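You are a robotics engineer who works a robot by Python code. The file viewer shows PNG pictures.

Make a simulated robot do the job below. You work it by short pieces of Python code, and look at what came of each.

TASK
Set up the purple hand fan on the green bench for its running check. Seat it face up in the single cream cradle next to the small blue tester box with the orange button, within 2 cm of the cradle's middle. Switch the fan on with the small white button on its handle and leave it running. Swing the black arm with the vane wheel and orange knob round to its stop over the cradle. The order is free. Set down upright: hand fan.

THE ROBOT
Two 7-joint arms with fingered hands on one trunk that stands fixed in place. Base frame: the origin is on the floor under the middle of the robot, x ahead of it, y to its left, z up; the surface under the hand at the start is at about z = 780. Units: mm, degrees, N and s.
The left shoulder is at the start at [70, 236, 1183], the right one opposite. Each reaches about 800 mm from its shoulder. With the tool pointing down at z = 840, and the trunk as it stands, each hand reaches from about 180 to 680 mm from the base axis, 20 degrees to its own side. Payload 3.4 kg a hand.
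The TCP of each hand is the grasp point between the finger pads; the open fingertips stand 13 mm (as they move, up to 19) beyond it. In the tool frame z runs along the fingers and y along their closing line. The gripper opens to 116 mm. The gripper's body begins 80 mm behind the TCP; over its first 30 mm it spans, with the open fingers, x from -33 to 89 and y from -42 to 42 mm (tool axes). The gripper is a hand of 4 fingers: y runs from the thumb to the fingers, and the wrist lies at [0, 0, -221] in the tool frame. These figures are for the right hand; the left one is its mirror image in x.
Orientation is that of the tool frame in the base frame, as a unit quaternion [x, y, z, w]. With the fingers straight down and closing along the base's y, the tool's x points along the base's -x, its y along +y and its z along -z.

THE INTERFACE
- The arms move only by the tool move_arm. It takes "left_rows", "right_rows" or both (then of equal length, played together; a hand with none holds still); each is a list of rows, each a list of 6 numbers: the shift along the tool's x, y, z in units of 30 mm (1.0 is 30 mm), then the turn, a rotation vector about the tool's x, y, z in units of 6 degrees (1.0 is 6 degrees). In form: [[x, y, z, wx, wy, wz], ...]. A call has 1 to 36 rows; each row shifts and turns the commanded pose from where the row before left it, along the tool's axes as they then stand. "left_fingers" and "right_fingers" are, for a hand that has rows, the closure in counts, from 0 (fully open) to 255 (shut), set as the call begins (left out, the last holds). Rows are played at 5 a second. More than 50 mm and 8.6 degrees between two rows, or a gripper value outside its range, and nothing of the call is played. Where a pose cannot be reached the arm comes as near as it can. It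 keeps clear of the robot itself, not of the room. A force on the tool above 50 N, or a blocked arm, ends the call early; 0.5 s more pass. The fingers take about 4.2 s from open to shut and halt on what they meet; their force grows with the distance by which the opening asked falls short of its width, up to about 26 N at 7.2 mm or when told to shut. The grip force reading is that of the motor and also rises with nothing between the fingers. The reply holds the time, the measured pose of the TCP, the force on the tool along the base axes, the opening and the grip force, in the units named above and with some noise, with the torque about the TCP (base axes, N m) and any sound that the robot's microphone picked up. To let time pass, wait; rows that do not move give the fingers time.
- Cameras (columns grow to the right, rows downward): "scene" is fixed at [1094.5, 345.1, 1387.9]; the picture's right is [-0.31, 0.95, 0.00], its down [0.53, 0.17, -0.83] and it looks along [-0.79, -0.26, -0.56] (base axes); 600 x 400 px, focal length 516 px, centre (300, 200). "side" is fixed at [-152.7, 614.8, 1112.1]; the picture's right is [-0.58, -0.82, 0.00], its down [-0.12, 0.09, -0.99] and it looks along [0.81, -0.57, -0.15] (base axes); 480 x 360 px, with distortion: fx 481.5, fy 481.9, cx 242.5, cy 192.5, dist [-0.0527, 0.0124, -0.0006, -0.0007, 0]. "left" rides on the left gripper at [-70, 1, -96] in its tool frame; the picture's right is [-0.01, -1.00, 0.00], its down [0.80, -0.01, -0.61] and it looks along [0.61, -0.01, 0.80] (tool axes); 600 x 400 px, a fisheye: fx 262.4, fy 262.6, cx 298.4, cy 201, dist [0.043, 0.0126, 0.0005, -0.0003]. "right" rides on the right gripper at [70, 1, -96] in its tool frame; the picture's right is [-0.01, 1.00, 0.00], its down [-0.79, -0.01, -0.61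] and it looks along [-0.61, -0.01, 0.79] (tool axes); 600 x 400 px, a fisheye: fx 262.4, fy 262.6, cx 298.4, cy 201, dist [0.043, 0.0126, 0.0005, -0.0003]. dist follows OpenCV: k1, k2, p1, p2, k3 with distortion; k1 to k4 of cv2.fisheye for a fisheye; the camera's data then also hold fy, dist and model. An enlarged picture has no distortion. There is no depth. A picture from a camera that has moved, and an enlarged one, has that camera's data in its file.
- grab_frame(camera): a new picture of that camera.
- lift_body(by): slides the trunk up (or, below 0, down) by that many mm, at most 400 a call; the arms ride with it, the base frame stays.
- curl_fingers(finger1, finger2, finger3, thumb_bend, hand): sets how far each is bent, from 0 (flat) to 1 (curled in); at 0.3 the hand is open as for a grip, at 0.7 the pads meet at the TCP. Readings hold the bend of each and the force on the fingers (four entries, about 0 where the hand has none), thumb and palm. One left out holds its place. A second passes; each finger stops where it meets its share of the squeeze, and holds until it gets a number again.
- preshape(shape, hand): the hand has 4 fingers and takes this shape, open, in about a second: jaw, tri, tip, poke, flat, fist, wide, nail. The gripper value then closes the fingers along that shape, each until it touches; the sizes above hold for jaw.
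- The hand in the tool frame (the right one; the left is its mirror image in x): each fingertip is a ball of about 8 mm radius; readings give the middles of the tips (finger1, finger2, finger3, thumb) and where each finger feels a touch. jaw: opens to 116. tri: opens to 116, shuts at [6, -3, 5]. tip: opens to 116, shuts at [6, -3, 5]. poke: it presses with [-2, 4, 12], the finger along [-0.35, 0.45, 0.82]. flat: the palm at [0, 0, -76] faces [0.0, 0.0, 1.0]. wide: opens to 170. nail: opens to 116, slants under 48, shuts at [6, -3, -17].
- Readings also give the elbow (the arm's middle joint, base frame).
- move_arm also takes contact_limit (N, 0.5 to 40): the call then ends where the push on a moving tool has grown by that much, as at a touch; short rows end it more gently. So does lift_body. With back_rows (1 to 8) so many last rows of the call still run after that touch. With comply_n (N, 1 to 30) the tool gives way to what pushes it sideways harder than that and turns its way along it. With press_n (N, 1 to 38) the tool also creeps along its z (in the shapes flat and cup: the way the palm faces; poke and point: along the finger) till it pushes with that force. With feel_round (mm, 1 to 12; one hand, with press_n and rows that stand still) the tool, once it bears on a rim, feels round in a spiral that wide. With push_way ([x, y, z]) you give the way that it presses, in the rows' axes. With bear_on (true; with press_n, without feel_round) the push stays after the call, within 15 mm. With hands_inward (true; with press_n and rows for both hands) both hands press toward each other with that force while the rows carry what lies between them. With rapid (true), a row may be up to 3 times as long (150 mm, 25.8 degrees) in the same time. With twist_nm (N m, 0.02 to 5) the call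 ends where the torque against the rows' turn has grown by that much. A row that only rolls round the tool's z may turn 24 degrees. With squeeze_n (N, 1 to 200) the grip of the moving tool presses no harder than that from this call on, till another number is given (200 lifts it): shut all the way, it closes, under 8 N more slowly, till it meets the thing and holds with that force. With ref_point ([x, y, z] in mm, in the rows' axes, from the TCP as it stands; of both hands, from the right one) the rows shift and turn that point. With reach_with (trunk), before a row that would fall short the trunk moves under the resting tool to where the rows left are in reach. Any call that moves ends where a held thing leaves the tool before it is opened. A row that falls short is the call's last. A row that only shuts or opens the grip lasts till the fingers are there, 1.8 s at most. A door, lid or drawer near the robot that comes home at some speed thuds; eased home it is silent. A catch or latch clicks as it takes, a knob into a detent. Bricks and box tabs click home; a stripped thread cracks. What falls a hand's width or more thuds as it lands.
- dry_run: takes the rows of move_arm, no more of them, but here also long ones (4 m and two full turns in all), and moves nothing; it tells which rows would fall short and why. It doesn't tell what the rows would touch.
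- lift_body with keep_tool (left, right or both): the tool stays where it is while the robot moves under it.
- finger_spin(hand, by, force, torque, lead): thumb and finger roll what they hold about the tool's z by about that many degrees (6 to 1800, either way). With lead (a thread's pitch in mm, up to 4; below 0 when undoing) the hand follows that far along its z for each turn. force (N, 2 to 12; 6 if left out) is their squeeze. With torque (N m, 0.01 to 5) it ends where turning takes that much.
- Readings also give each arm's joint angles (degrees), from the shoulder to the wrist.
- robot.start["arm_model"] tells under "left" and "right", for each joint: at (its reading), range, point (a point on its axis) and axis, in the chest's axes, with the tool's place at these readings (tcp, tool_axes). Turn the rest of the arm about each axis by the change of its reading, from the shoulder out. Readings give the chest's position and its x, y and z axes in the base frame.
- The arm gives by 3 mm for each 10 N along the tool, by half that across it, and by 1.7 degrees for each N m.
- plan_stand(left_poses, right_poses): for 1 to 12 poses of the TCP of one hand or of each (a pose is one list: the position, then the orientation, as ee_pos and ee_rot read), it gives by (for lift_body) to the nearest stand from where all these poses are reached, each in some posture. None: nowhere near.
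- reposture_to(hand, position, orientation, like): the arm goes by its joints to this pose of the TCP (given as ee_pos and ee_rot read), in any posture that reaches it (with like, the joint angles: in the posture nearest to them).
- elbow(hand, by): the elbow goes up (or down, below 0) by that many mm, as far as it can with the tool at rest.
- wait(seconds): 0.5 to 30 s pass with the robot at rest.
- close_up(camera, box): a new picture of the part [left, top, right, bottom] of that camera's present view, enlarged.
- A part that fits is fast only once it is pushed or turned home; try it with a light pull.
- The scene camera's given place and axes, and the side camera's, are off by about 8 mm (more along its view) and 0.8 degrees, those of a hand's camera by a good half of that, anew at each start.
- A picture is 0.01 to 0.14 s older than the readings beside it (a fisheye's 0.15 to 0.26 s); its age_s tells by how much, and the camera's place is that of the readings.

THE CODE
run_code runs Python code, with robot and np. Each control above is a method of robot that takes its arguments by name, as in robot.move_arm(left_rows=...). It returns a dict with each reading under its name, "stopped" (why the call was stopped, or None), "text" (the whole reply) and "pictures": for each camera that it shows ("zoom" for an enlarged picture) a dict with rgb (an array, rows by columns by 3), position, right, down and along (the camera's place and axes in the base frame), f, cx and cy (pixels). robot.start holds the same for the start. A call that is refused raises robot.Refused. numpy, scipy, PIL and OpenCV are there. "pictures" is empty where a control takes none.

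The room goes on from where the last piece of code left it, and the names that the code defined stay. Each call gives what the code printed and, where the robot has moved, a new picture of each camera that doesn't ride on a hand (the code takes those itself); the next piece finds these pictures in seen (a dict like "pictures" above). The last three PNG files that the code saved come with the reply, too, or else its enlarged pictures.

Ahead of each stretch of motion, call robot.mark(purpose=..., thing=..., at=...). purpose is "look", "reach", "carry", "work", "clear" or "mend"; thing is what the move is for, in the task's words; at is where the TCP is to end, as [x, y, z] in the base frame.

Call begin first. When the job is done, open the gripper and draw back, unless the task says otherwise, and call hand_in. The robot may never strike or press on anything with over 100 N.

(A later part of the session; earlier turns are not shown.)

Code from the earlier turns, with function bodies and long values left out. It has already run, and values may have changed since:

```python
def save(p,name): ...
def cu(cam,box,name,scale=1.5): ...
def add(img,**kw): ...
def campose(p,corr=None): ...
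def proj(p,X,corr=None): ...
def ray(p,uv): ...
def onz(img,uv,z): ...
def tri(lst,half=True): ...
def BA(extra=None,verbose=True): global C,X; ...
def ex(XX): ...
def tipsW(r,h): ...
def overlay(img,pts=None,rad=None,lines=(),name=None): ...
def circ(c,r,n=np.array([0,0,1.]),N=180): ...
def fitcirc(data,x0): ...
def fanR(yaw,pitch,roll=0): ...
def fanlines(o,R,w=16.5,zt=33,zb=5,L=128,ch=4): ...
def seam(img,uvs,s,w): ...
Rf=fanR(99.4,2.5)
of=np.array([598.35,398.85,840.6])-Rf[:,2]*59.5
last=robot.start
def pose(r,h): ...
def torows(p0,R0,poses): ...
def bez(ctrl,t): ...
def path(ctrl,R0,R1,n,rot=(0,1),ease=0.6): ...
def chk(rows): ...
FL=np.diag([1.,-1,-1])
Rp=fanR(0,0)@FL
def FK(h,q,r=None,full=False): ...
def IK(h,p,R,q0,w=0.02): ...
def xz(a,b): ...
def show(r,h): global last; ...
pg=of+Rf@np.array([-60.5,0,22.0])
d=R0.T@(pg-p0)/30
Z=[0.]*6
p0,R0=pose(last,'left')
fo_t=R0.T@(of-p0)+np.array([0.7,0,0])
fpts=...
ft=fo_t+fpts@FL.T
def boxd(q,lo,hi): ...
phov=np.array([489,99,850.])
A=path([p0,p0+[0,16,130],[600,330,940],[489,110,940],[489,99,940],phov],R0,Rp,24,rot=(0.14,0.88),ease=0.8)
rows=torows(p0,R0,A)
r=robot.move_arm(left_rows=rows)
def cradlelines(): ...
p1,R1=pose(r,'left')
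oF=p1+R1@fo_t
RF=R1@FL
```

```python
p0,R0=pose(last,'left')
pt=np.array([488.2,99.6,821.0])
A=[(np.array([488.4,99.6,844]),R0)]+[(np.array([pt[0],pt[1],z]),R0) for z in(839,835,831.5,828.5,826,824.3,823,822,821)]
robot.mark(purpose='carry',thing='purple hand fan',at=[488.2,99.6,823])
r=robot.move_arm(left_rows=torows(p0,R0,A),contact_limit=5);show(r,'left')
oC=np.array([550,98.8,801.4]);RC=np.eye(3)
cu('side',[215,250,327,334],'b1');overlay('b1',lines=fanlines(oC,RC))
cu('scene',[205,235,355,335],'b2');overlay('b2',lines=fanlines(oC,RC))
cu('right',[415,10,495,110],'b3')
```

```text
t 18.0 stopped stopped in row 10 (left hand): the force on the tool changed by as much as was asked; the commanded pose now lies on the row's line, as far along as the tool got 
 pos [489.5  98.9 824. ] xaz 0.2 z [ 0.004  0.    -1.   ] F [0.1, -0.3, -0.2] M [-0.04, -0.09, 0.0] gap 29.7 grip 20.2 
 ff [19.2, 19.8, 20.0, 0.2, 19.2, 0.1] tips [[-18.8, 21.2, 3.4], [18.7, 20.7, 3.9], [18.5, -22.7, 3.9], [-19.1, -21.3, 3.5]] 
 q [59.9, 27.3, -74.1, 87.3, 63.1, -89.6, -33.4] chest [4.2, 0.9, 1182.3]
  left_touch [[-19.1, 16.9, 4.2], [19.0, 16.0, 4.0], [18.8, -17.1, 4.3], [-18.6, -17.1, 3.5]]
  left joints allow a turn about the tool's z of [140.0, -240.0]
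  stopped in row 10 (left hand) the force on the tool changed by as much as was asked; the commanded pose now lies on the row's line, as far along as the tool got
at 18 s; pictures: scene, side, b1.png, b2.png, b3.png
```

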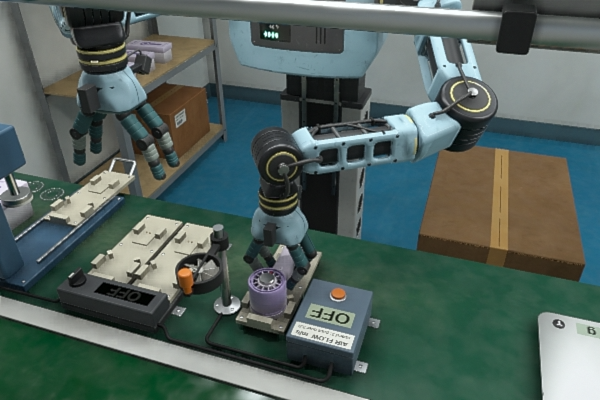

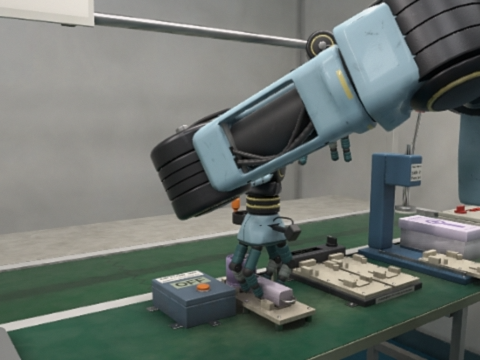

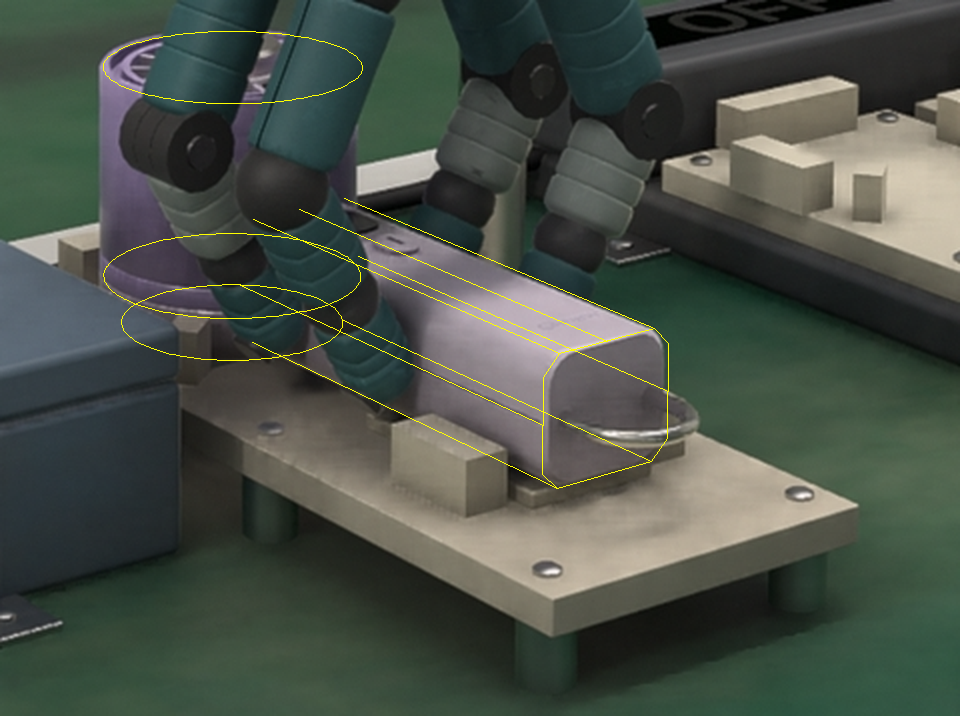

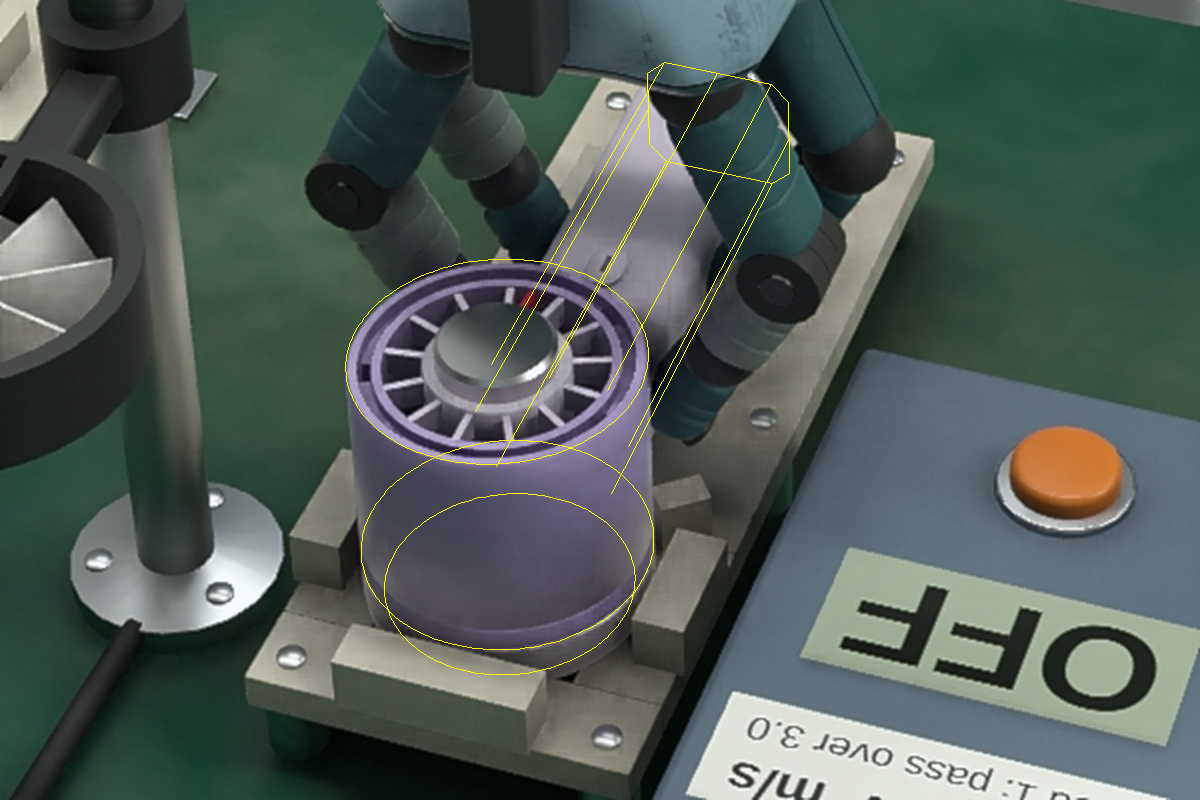

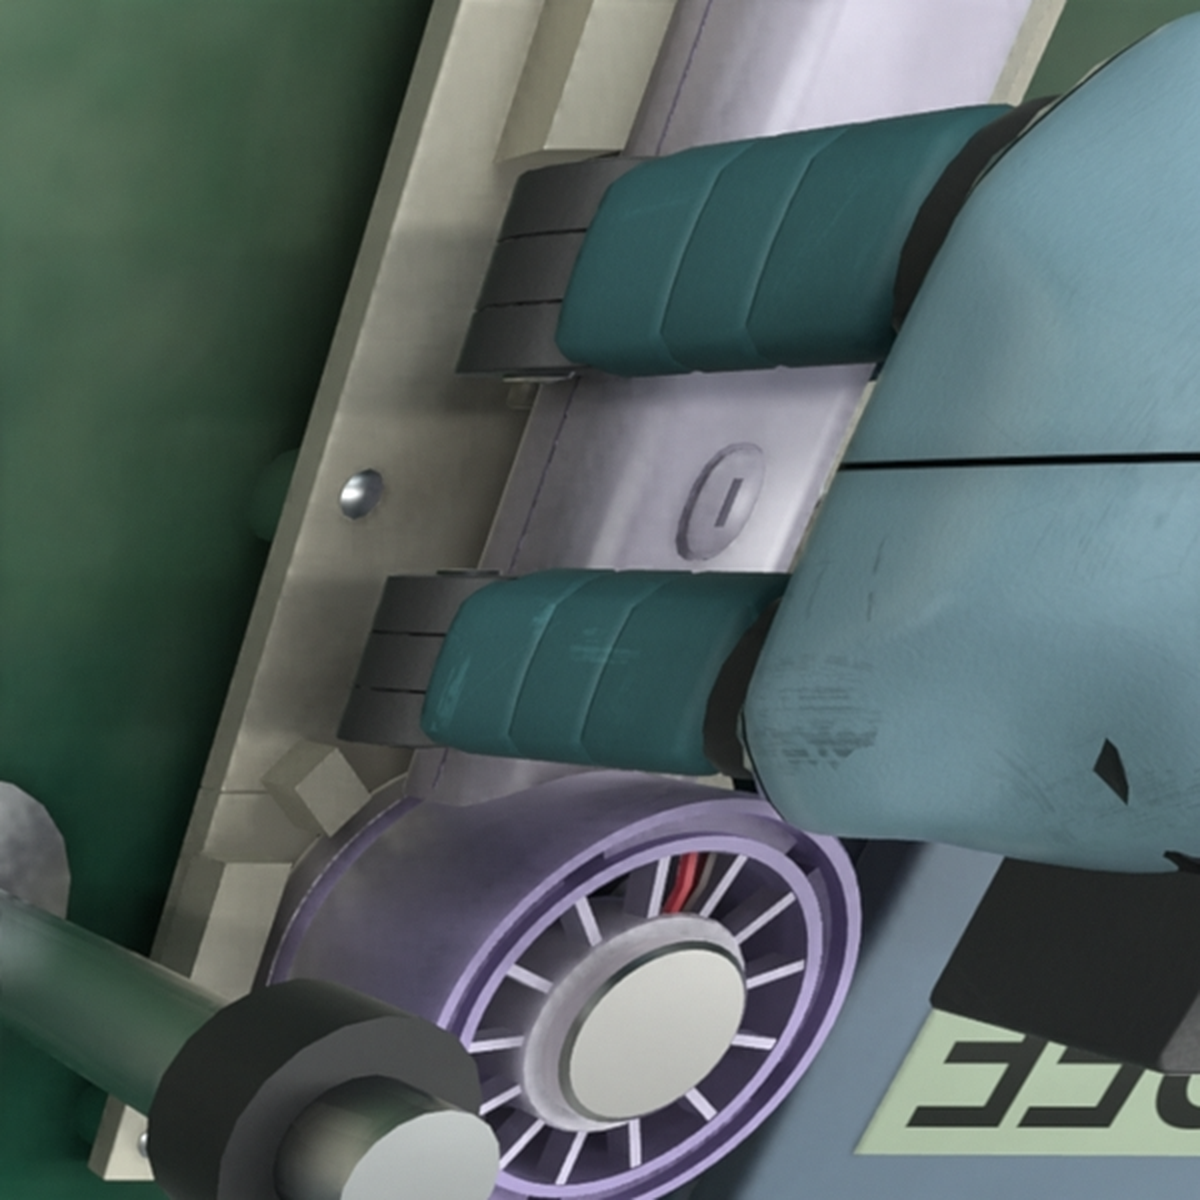

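```python
p0,R0=pose(last,'left')
pu=np.array([487,101,884.])
robot.mark(purpose='clear',thing='purple hand fan',at=pu.tolist())
rows=[Z]*4+torows(p0,R0,path([p0,p0+[0,0,40],pu],R0,Rp,6))
r=robot.move_arm(left_rows=rows,left_fingers=145);show(r,'left')
robot.mark(purpose='reach',thing='small white button on the fan handle',at=[488,103,850])
r=robot.preshape(shape='poke',hand='left');show(r,'left')
print(tipsW(r,'left').round(1))
cu('side',[195,215,355,335],'b1')
cu('scene',[195,215,375,335],'b2')
cu('left',[190,20,410,300],'b3')
```

```text
t 21.3 stopped None 
 pos [484.4 100.1 883.6] xaz -0.2 z [-0.006  0.002 -1.   ] F [0.3, 0.3, -0.8] M [0.0, 0.02, 0.02] gap 49.9 grip 0.0 
 ff [0.1, 0.0, 0.0, 0.0, 0.0, 0.0] tips [[-19.6, 32.6, 3.8], [19.5, 33.4, 3.4], [19.0, -33.4, 4.9], [-19.1, -33.1, 4.0]] 
 q [64.0, 28.7, -70.3, 92.4, 67.7, -97.1, -31.9] chest [4.1, 0.9, 1182.4]
  left joints allow a turn about the tool's z of [140.0, -210.0]
t 22.9 stopped None 
 pos [484.4 100.  883.7] xaz -0.3 z [-0.008  0.    -1.   ] F [-0.2, -0.6, -0.4] M [0.0, 0.04, 0.02] gap 0.1 grip 0.0 
 ff [0.0, 0.0, 0.0, 0.0, 0.1, 0.0] tips [[-18.7, 14.8, -17.8], [18.4, 12.6, -16.3], [18.3, -11.7, -19.5], [-2.4, 1.0, 4.5]] 
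 q [64.0, 28.7, -70.3, 92.3, 67.7, -97.1, -32.0] chest [4.2, 0.9, 1182.4]
[[465.8  85.3 901.6]
 [502.9  87.3 899.9]
 [502.9 111.6 903.1]
 [482.   99.  879.2]]
at 23 s; pictures: scene, side, b1.png, b2.png, b3.png
```

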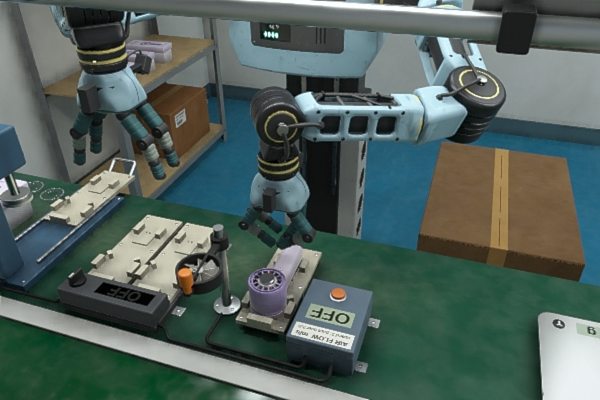

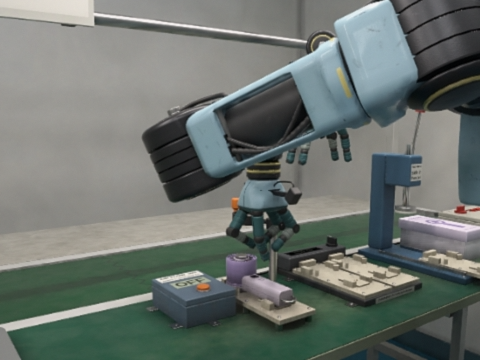

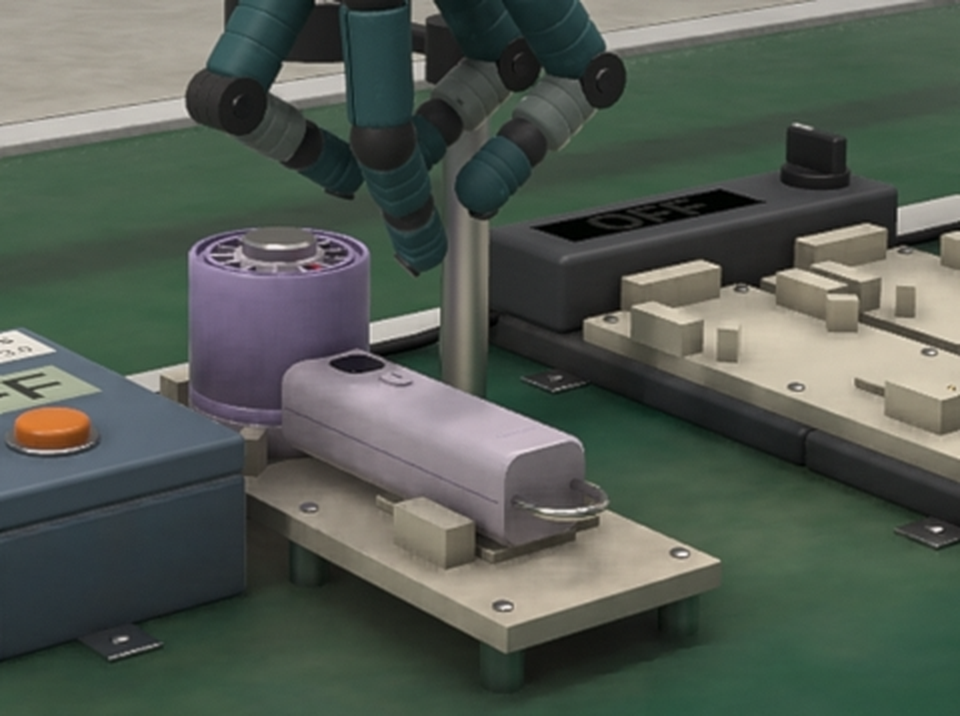

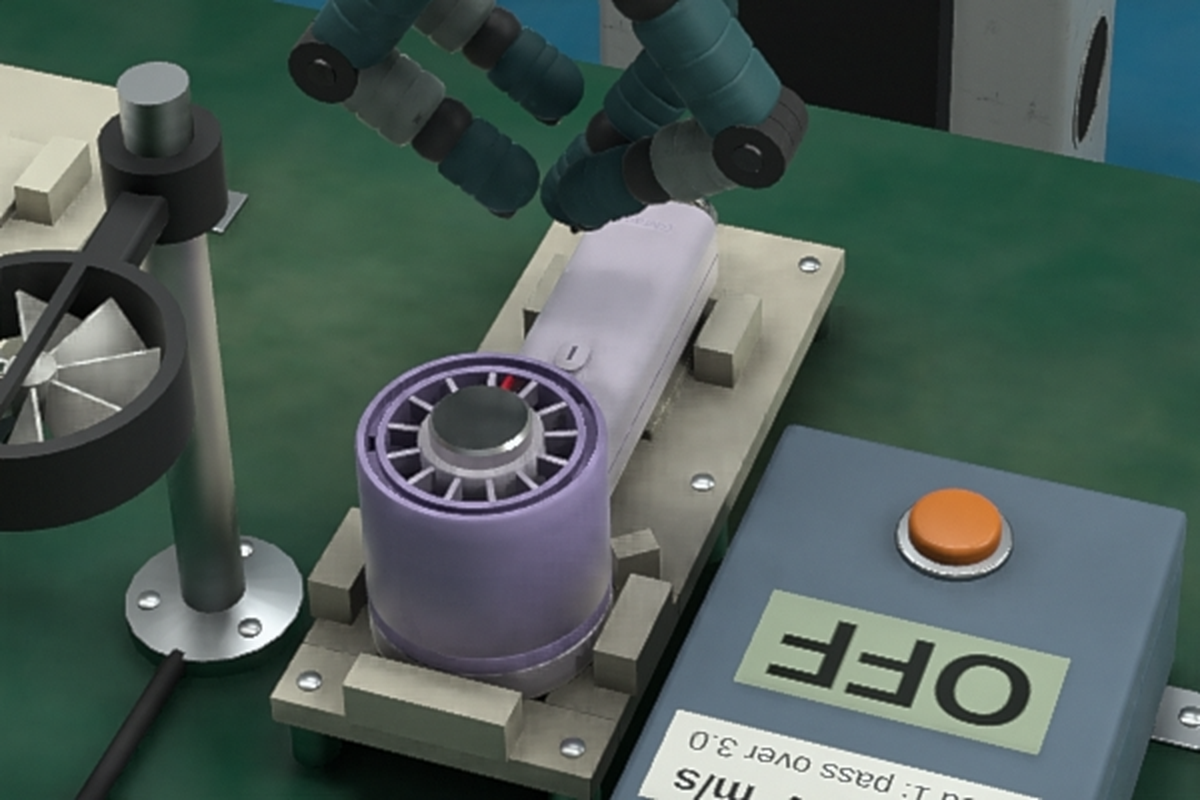

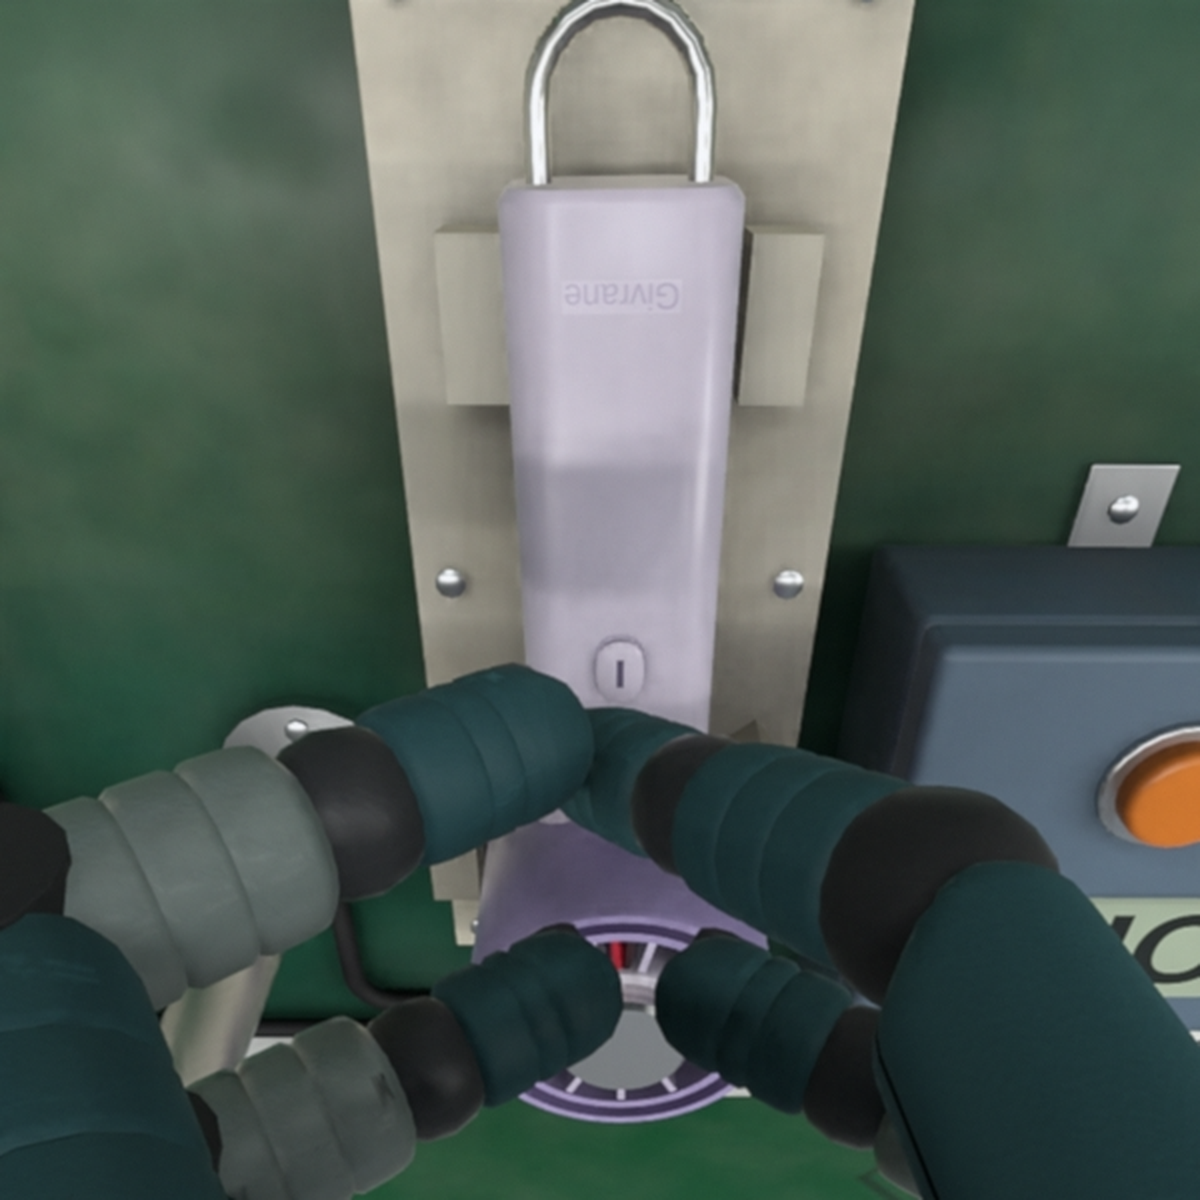

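```python
B=tri([('b1',(396,376)),('b2',(572,353)),('b3',(620,673))]);print('button',B.round(1),tri([('b1',(396,376)),('b2',(572,353))]).round(1))
capC=tri([('b1',(279,237)),('b2',(480,417))]);print('cap',capC.round(1))
T=tipsW(last,'left')
cu('side',[225,235,305,295],'c1');overlay('c1',T,8)
cu('right',[445,25,495,85],'c2');overlay('c2',T,8)
cu('scene',[240,220,330,280],'c3');overlay('c3',T,8)
```

```text
button [491.2  99.  836.5] [491.1  98.5 836.3]
cap [551.   99.3 866.3]
at 23 s; pictures: c1.png, c2.png, c3.png
```

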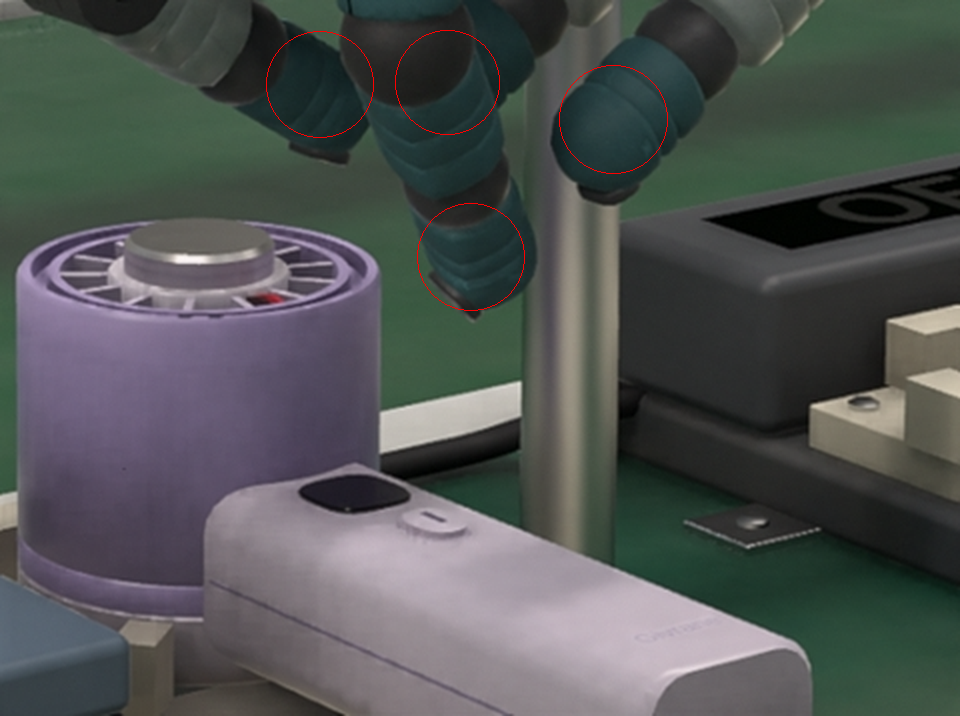

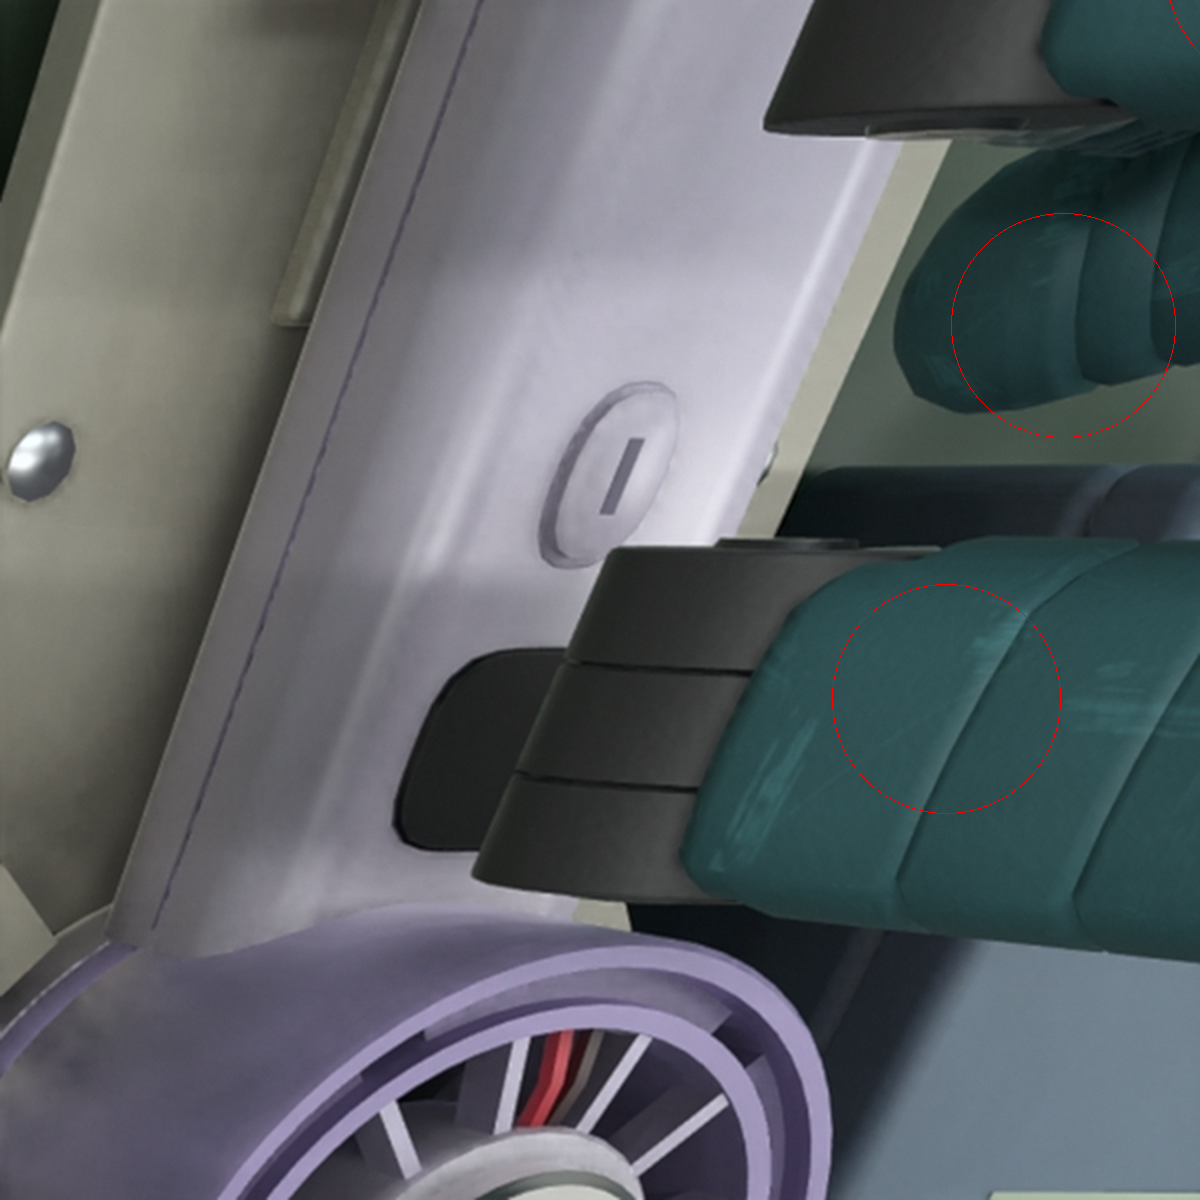

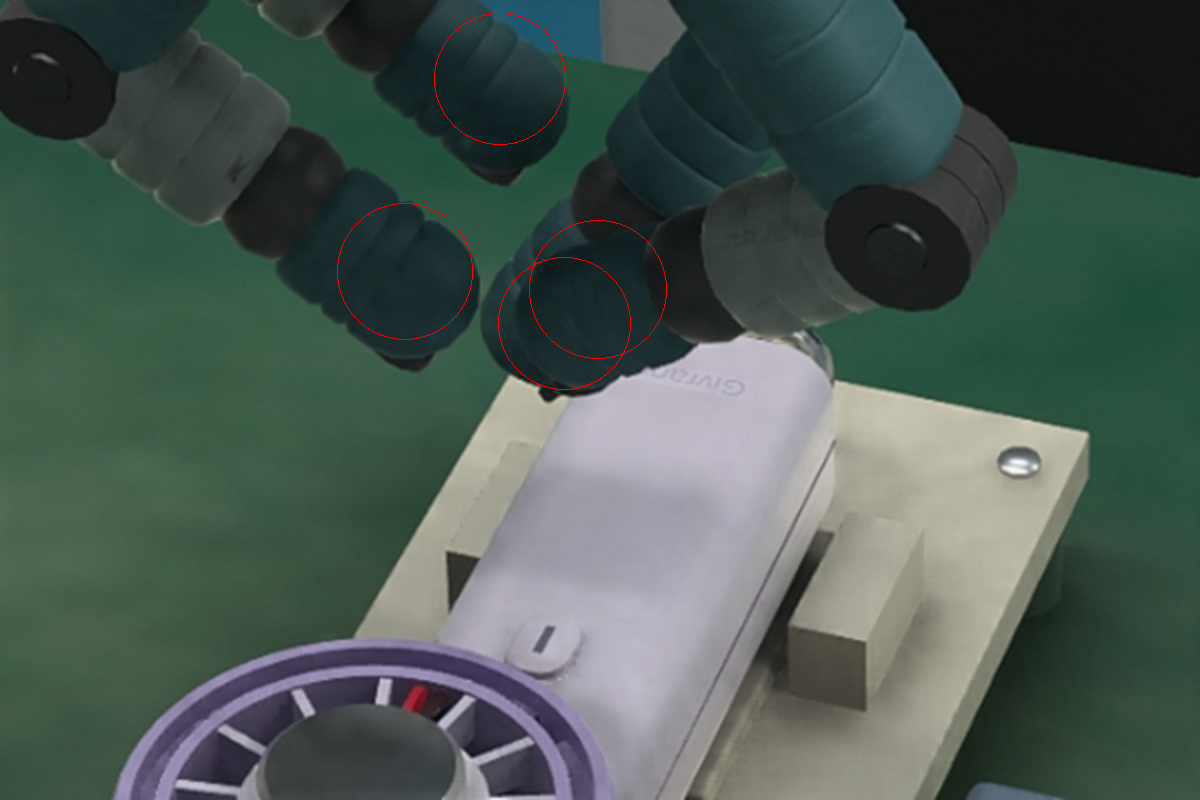

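```python
nail=tri([('c1',(475,319)),('c3',(547,402))]);print('nail',nail.round(1),T[3])
p0,R0=pose(last,'left')
off=(0.5*(nail+T[3]+[-1,-1,0])-p0)[:2];print(off)
pb=np.array([B[0]-0.5-off[0],98.8-off[1],857.])
robot.mark(purpose='reach',thing='small white button on the fan handle',at=pb.tolist())
r=robot.move_arm(left_rows=torows(p0,R0,path([p0,pb+[0,0,16],pb],R0,R0,5)));show(r,'left');print(pb)
T=tipsW(last,'left');print(T.round(1))
cu('side',[225,245,305,305],'c1');overlay('c1',T,8)
cu('right',[445,25,495,85],'c2');overlay('c2',T,8)
cu('left',[240,110,380,290],'c3')
```

```text
nail [484.   96.9 868.5] [481.95812105  99.01452564 879.21936752]
[-1.93806289 -2.52076126]
t 24.4 stopped None 
 pos [494.2 101.1 856.9] xaz -0.3 z [-0.008  0.002 -1.   ] F [0.0, -0.9, -0.1] M [-0.03, -0.01, -0.01] gap 0.1 grip 0.0 
 ff [0.1, 0.0, 0.0, 0.0, 0.1, 0.1] tips [[-19.0, 12.8, -21.2], [19.8, 12.5, -21.5], [19.1, -12.8, -21.3], [-1.0, 0.4, 6.1]] 
 q [62.3, 27.5, -71.6, 88.2, 65.6, -93.8, -34.4] chest [4.2, 0.9, 1182.4]
  left joints allow a turn about the tool's z of [140.0, -230.0]
[492.60478961 101.32076126 857.        ]
[[475.3  88.4 878.2]
 [514.1  88.4 878.2]
 [513.5 113.7 878.1]
 [493.1 100.7 850.8]]
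at 24 s; pictures: scene, side, c1.png, c2.png, c3.png
```

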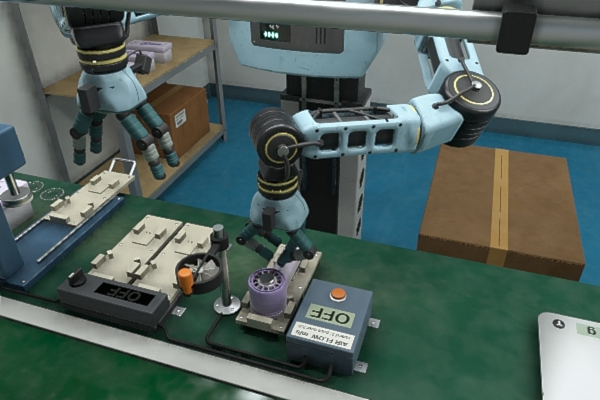

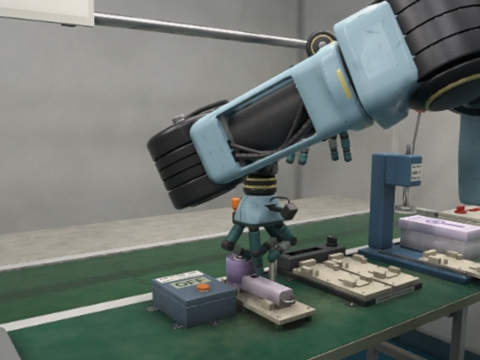

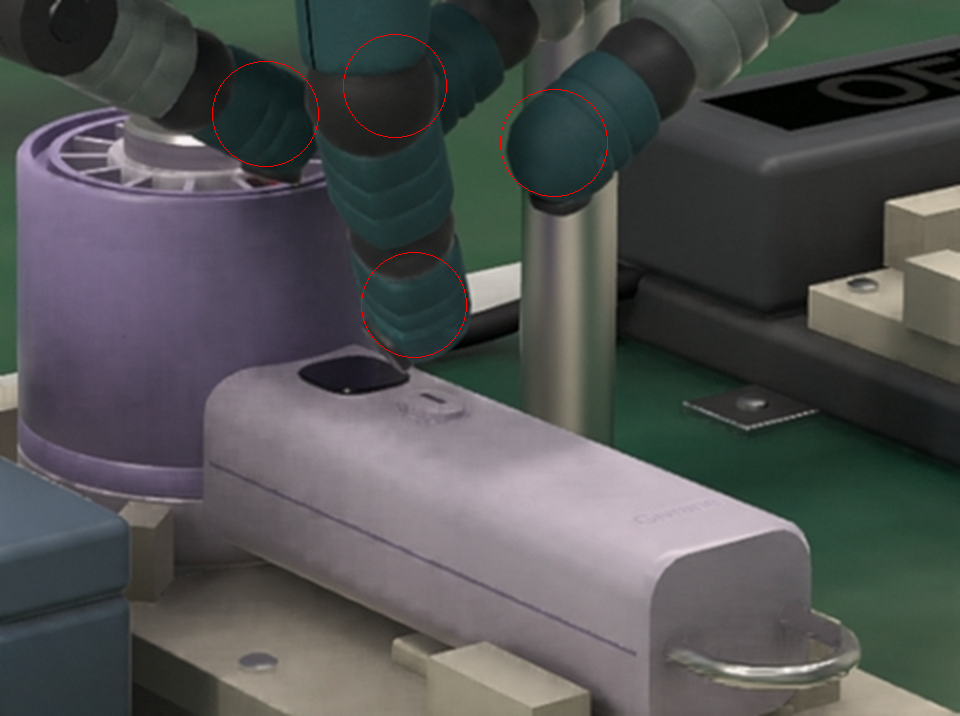

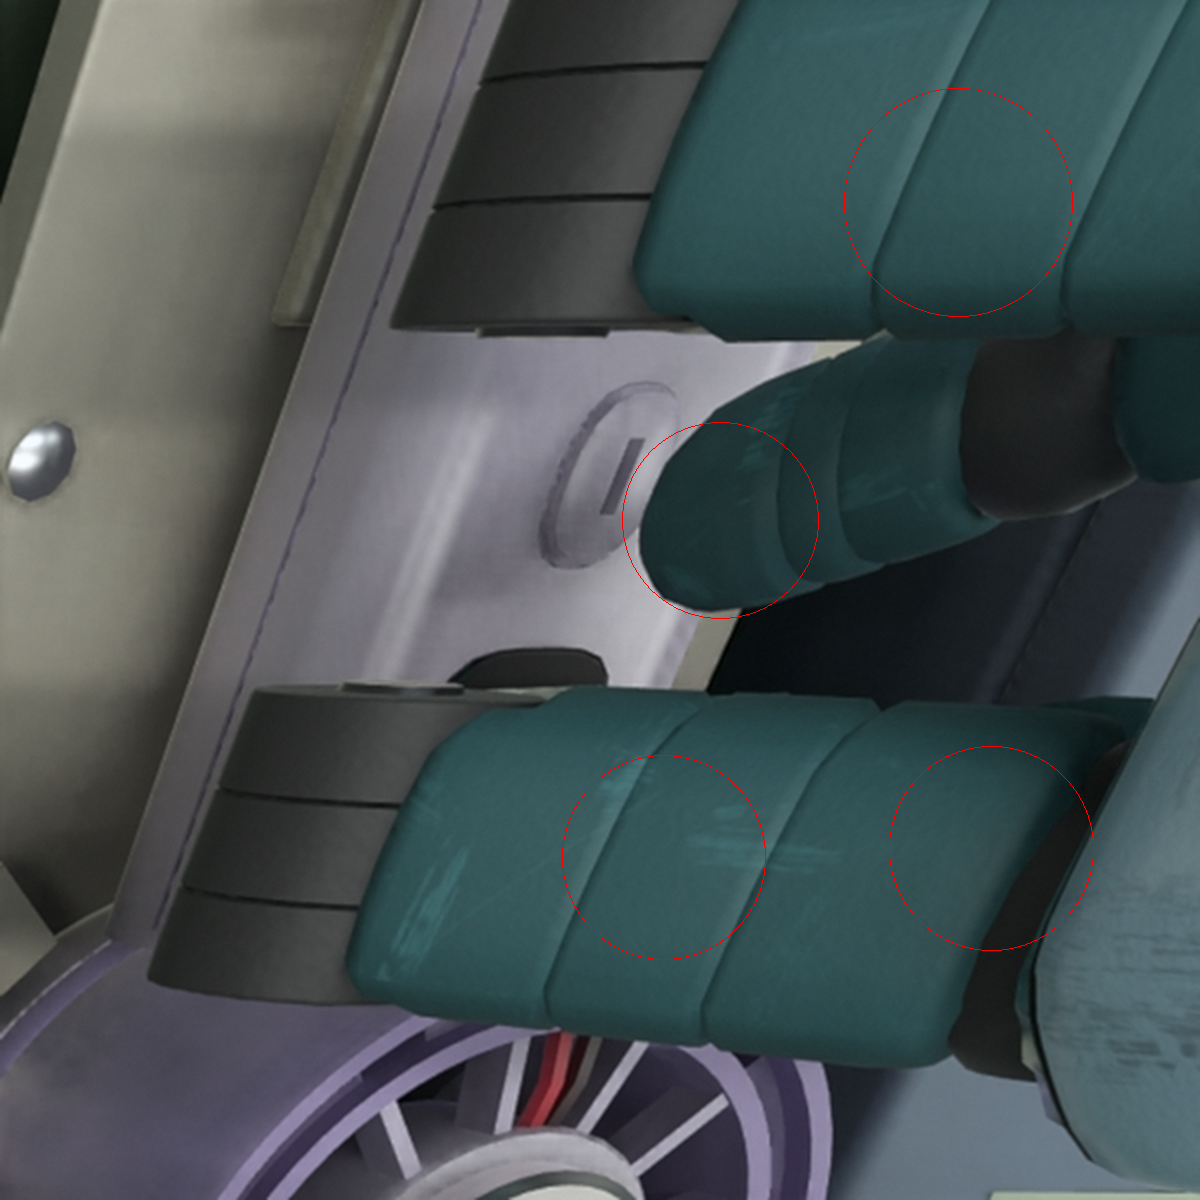

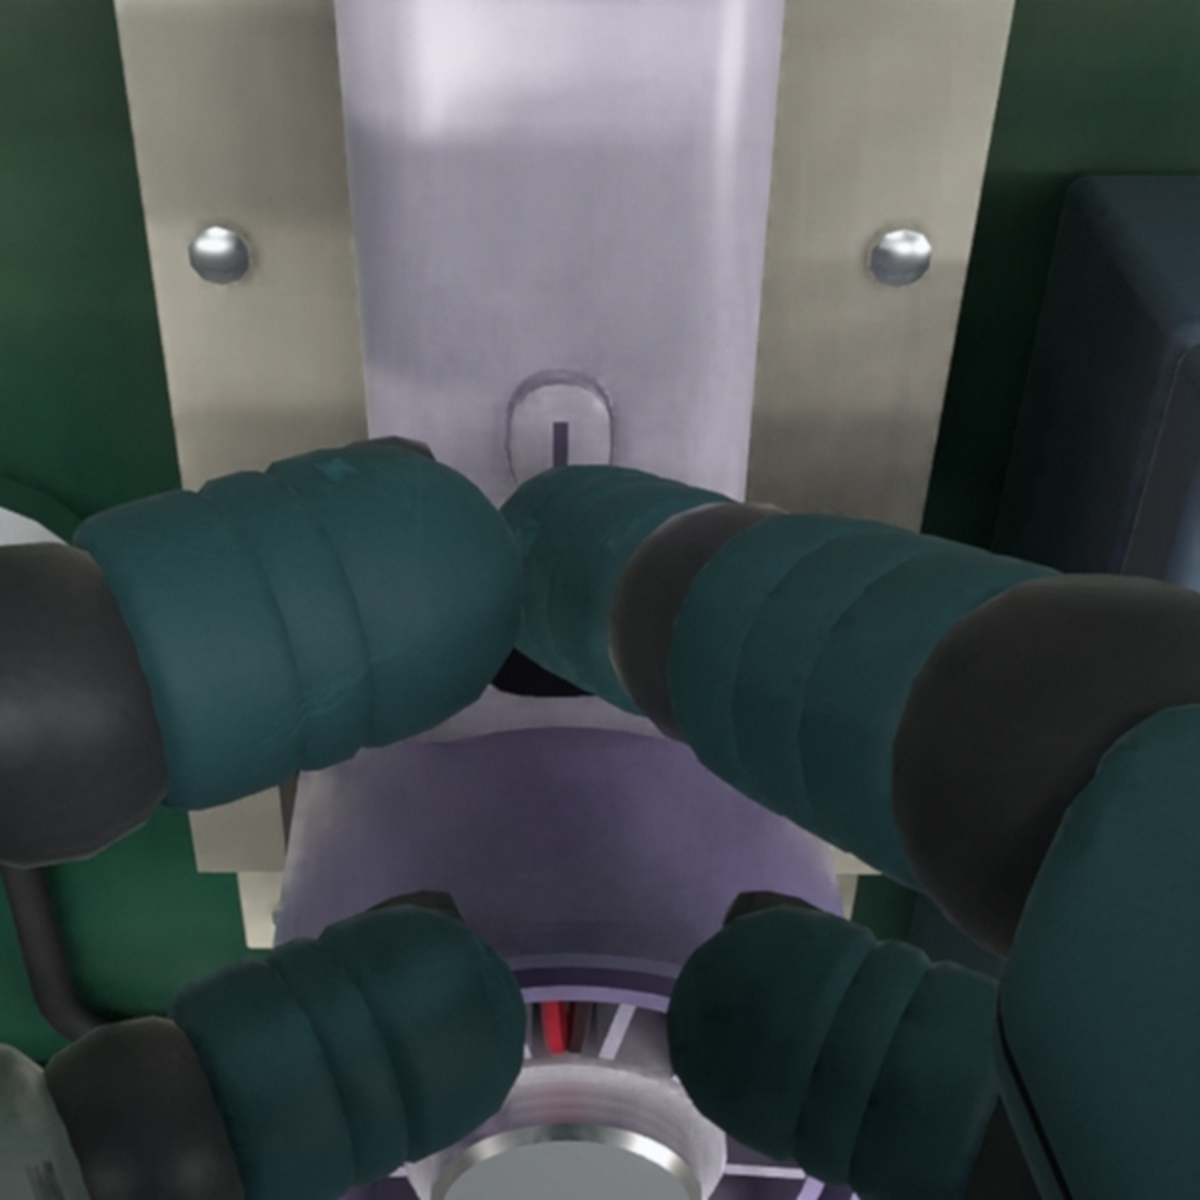

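```python
p0,R0=pose(last,'left')
q=p0+[-2.3,-1.5,-2.5]
A=[(q,R0)]+[(q-[0,0,1.2*k],R0) for k in range(1,10)]
rows=torows(p0,R0,A)+[[0,0,-8/30,0,0,0],[0,0,-14/30,0,0,0],[0,0,-12/30,0,0,0]]
robot.mark(purpose='work',thing='small white button on the fan handle',at=[float(q[0]),float(q[1]),848.0])
r=robot.move_arm(left_rows=rows,contact_limit=5,back_rows=3);show(r,'left');print(r['text'][-600:])
cu('side',[225,245,305,305],'c1')
cu('right',[440,30,500,110],'c2')
cu('scene',[225,240,315,300],'c3')
```

```text
t 27.5 stopped None 
 pos [493.9 100.4 886.2] xaz -0.3 z [-0.008  0.    -1.   ] F [0.1, 0.2, 0.8] M [0.0, -0.01, 0.01] gap 0.1 grip 0.1 
 ff [0.0, 0.0, 0.0, 0.0, 0.0, 0.0] tips [[-19.0, 12.8, -21.2], [19.8, 12.5, -21.5], [19.1, -12.8, -21.3], [-1.0, 0.4, 6.1]] 
 q [64.4, 27.7, -69.7, 90.0, 67.5, -97.3, -33.5] chest [4.2, 0.9, 1182.4]
  left joints allow a turn about the tool's z of [140.0, -220.0]
  a touch in row 7; it went on from row 11 
  heard click
ht_grip_force: 0.1
right_shape: jaw
right_bend: [0.3, 0.3, 0.3, 0.3]
right_finger forces: [0.0, 0.0, 0.0, 0.0, 0.0, 0.0]
right_fingertips: [[19.7, 65.6, 5.4], [-19.3, 67.1, 5.3], [-19.5, -65.3, 5.0], [19.2, -66.8, 5.3]]
right_joint angles: [87.7, 19.5, -70.0, 68.6, -99.4, 107.0, 137.3]
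right_elbow: [337.1, -301.5, 1183.0]
left joints allow a turn about the tool's z of: [140.0, -220.0]
a touch in row 7; it went on from row 11
trunk travel left (down, up): [-690.0, 250.0]
chest position: [4.2, 0.9, 1182.4]
chest axes: [[1.0, 0.0, -0.0035], [0.0, 1.0, -0.0001], [0.0035, 0.0001, 1.0]]
heard: click
at 30 s; pictures: scene, side, c1.png, c2.png, c3.png
```

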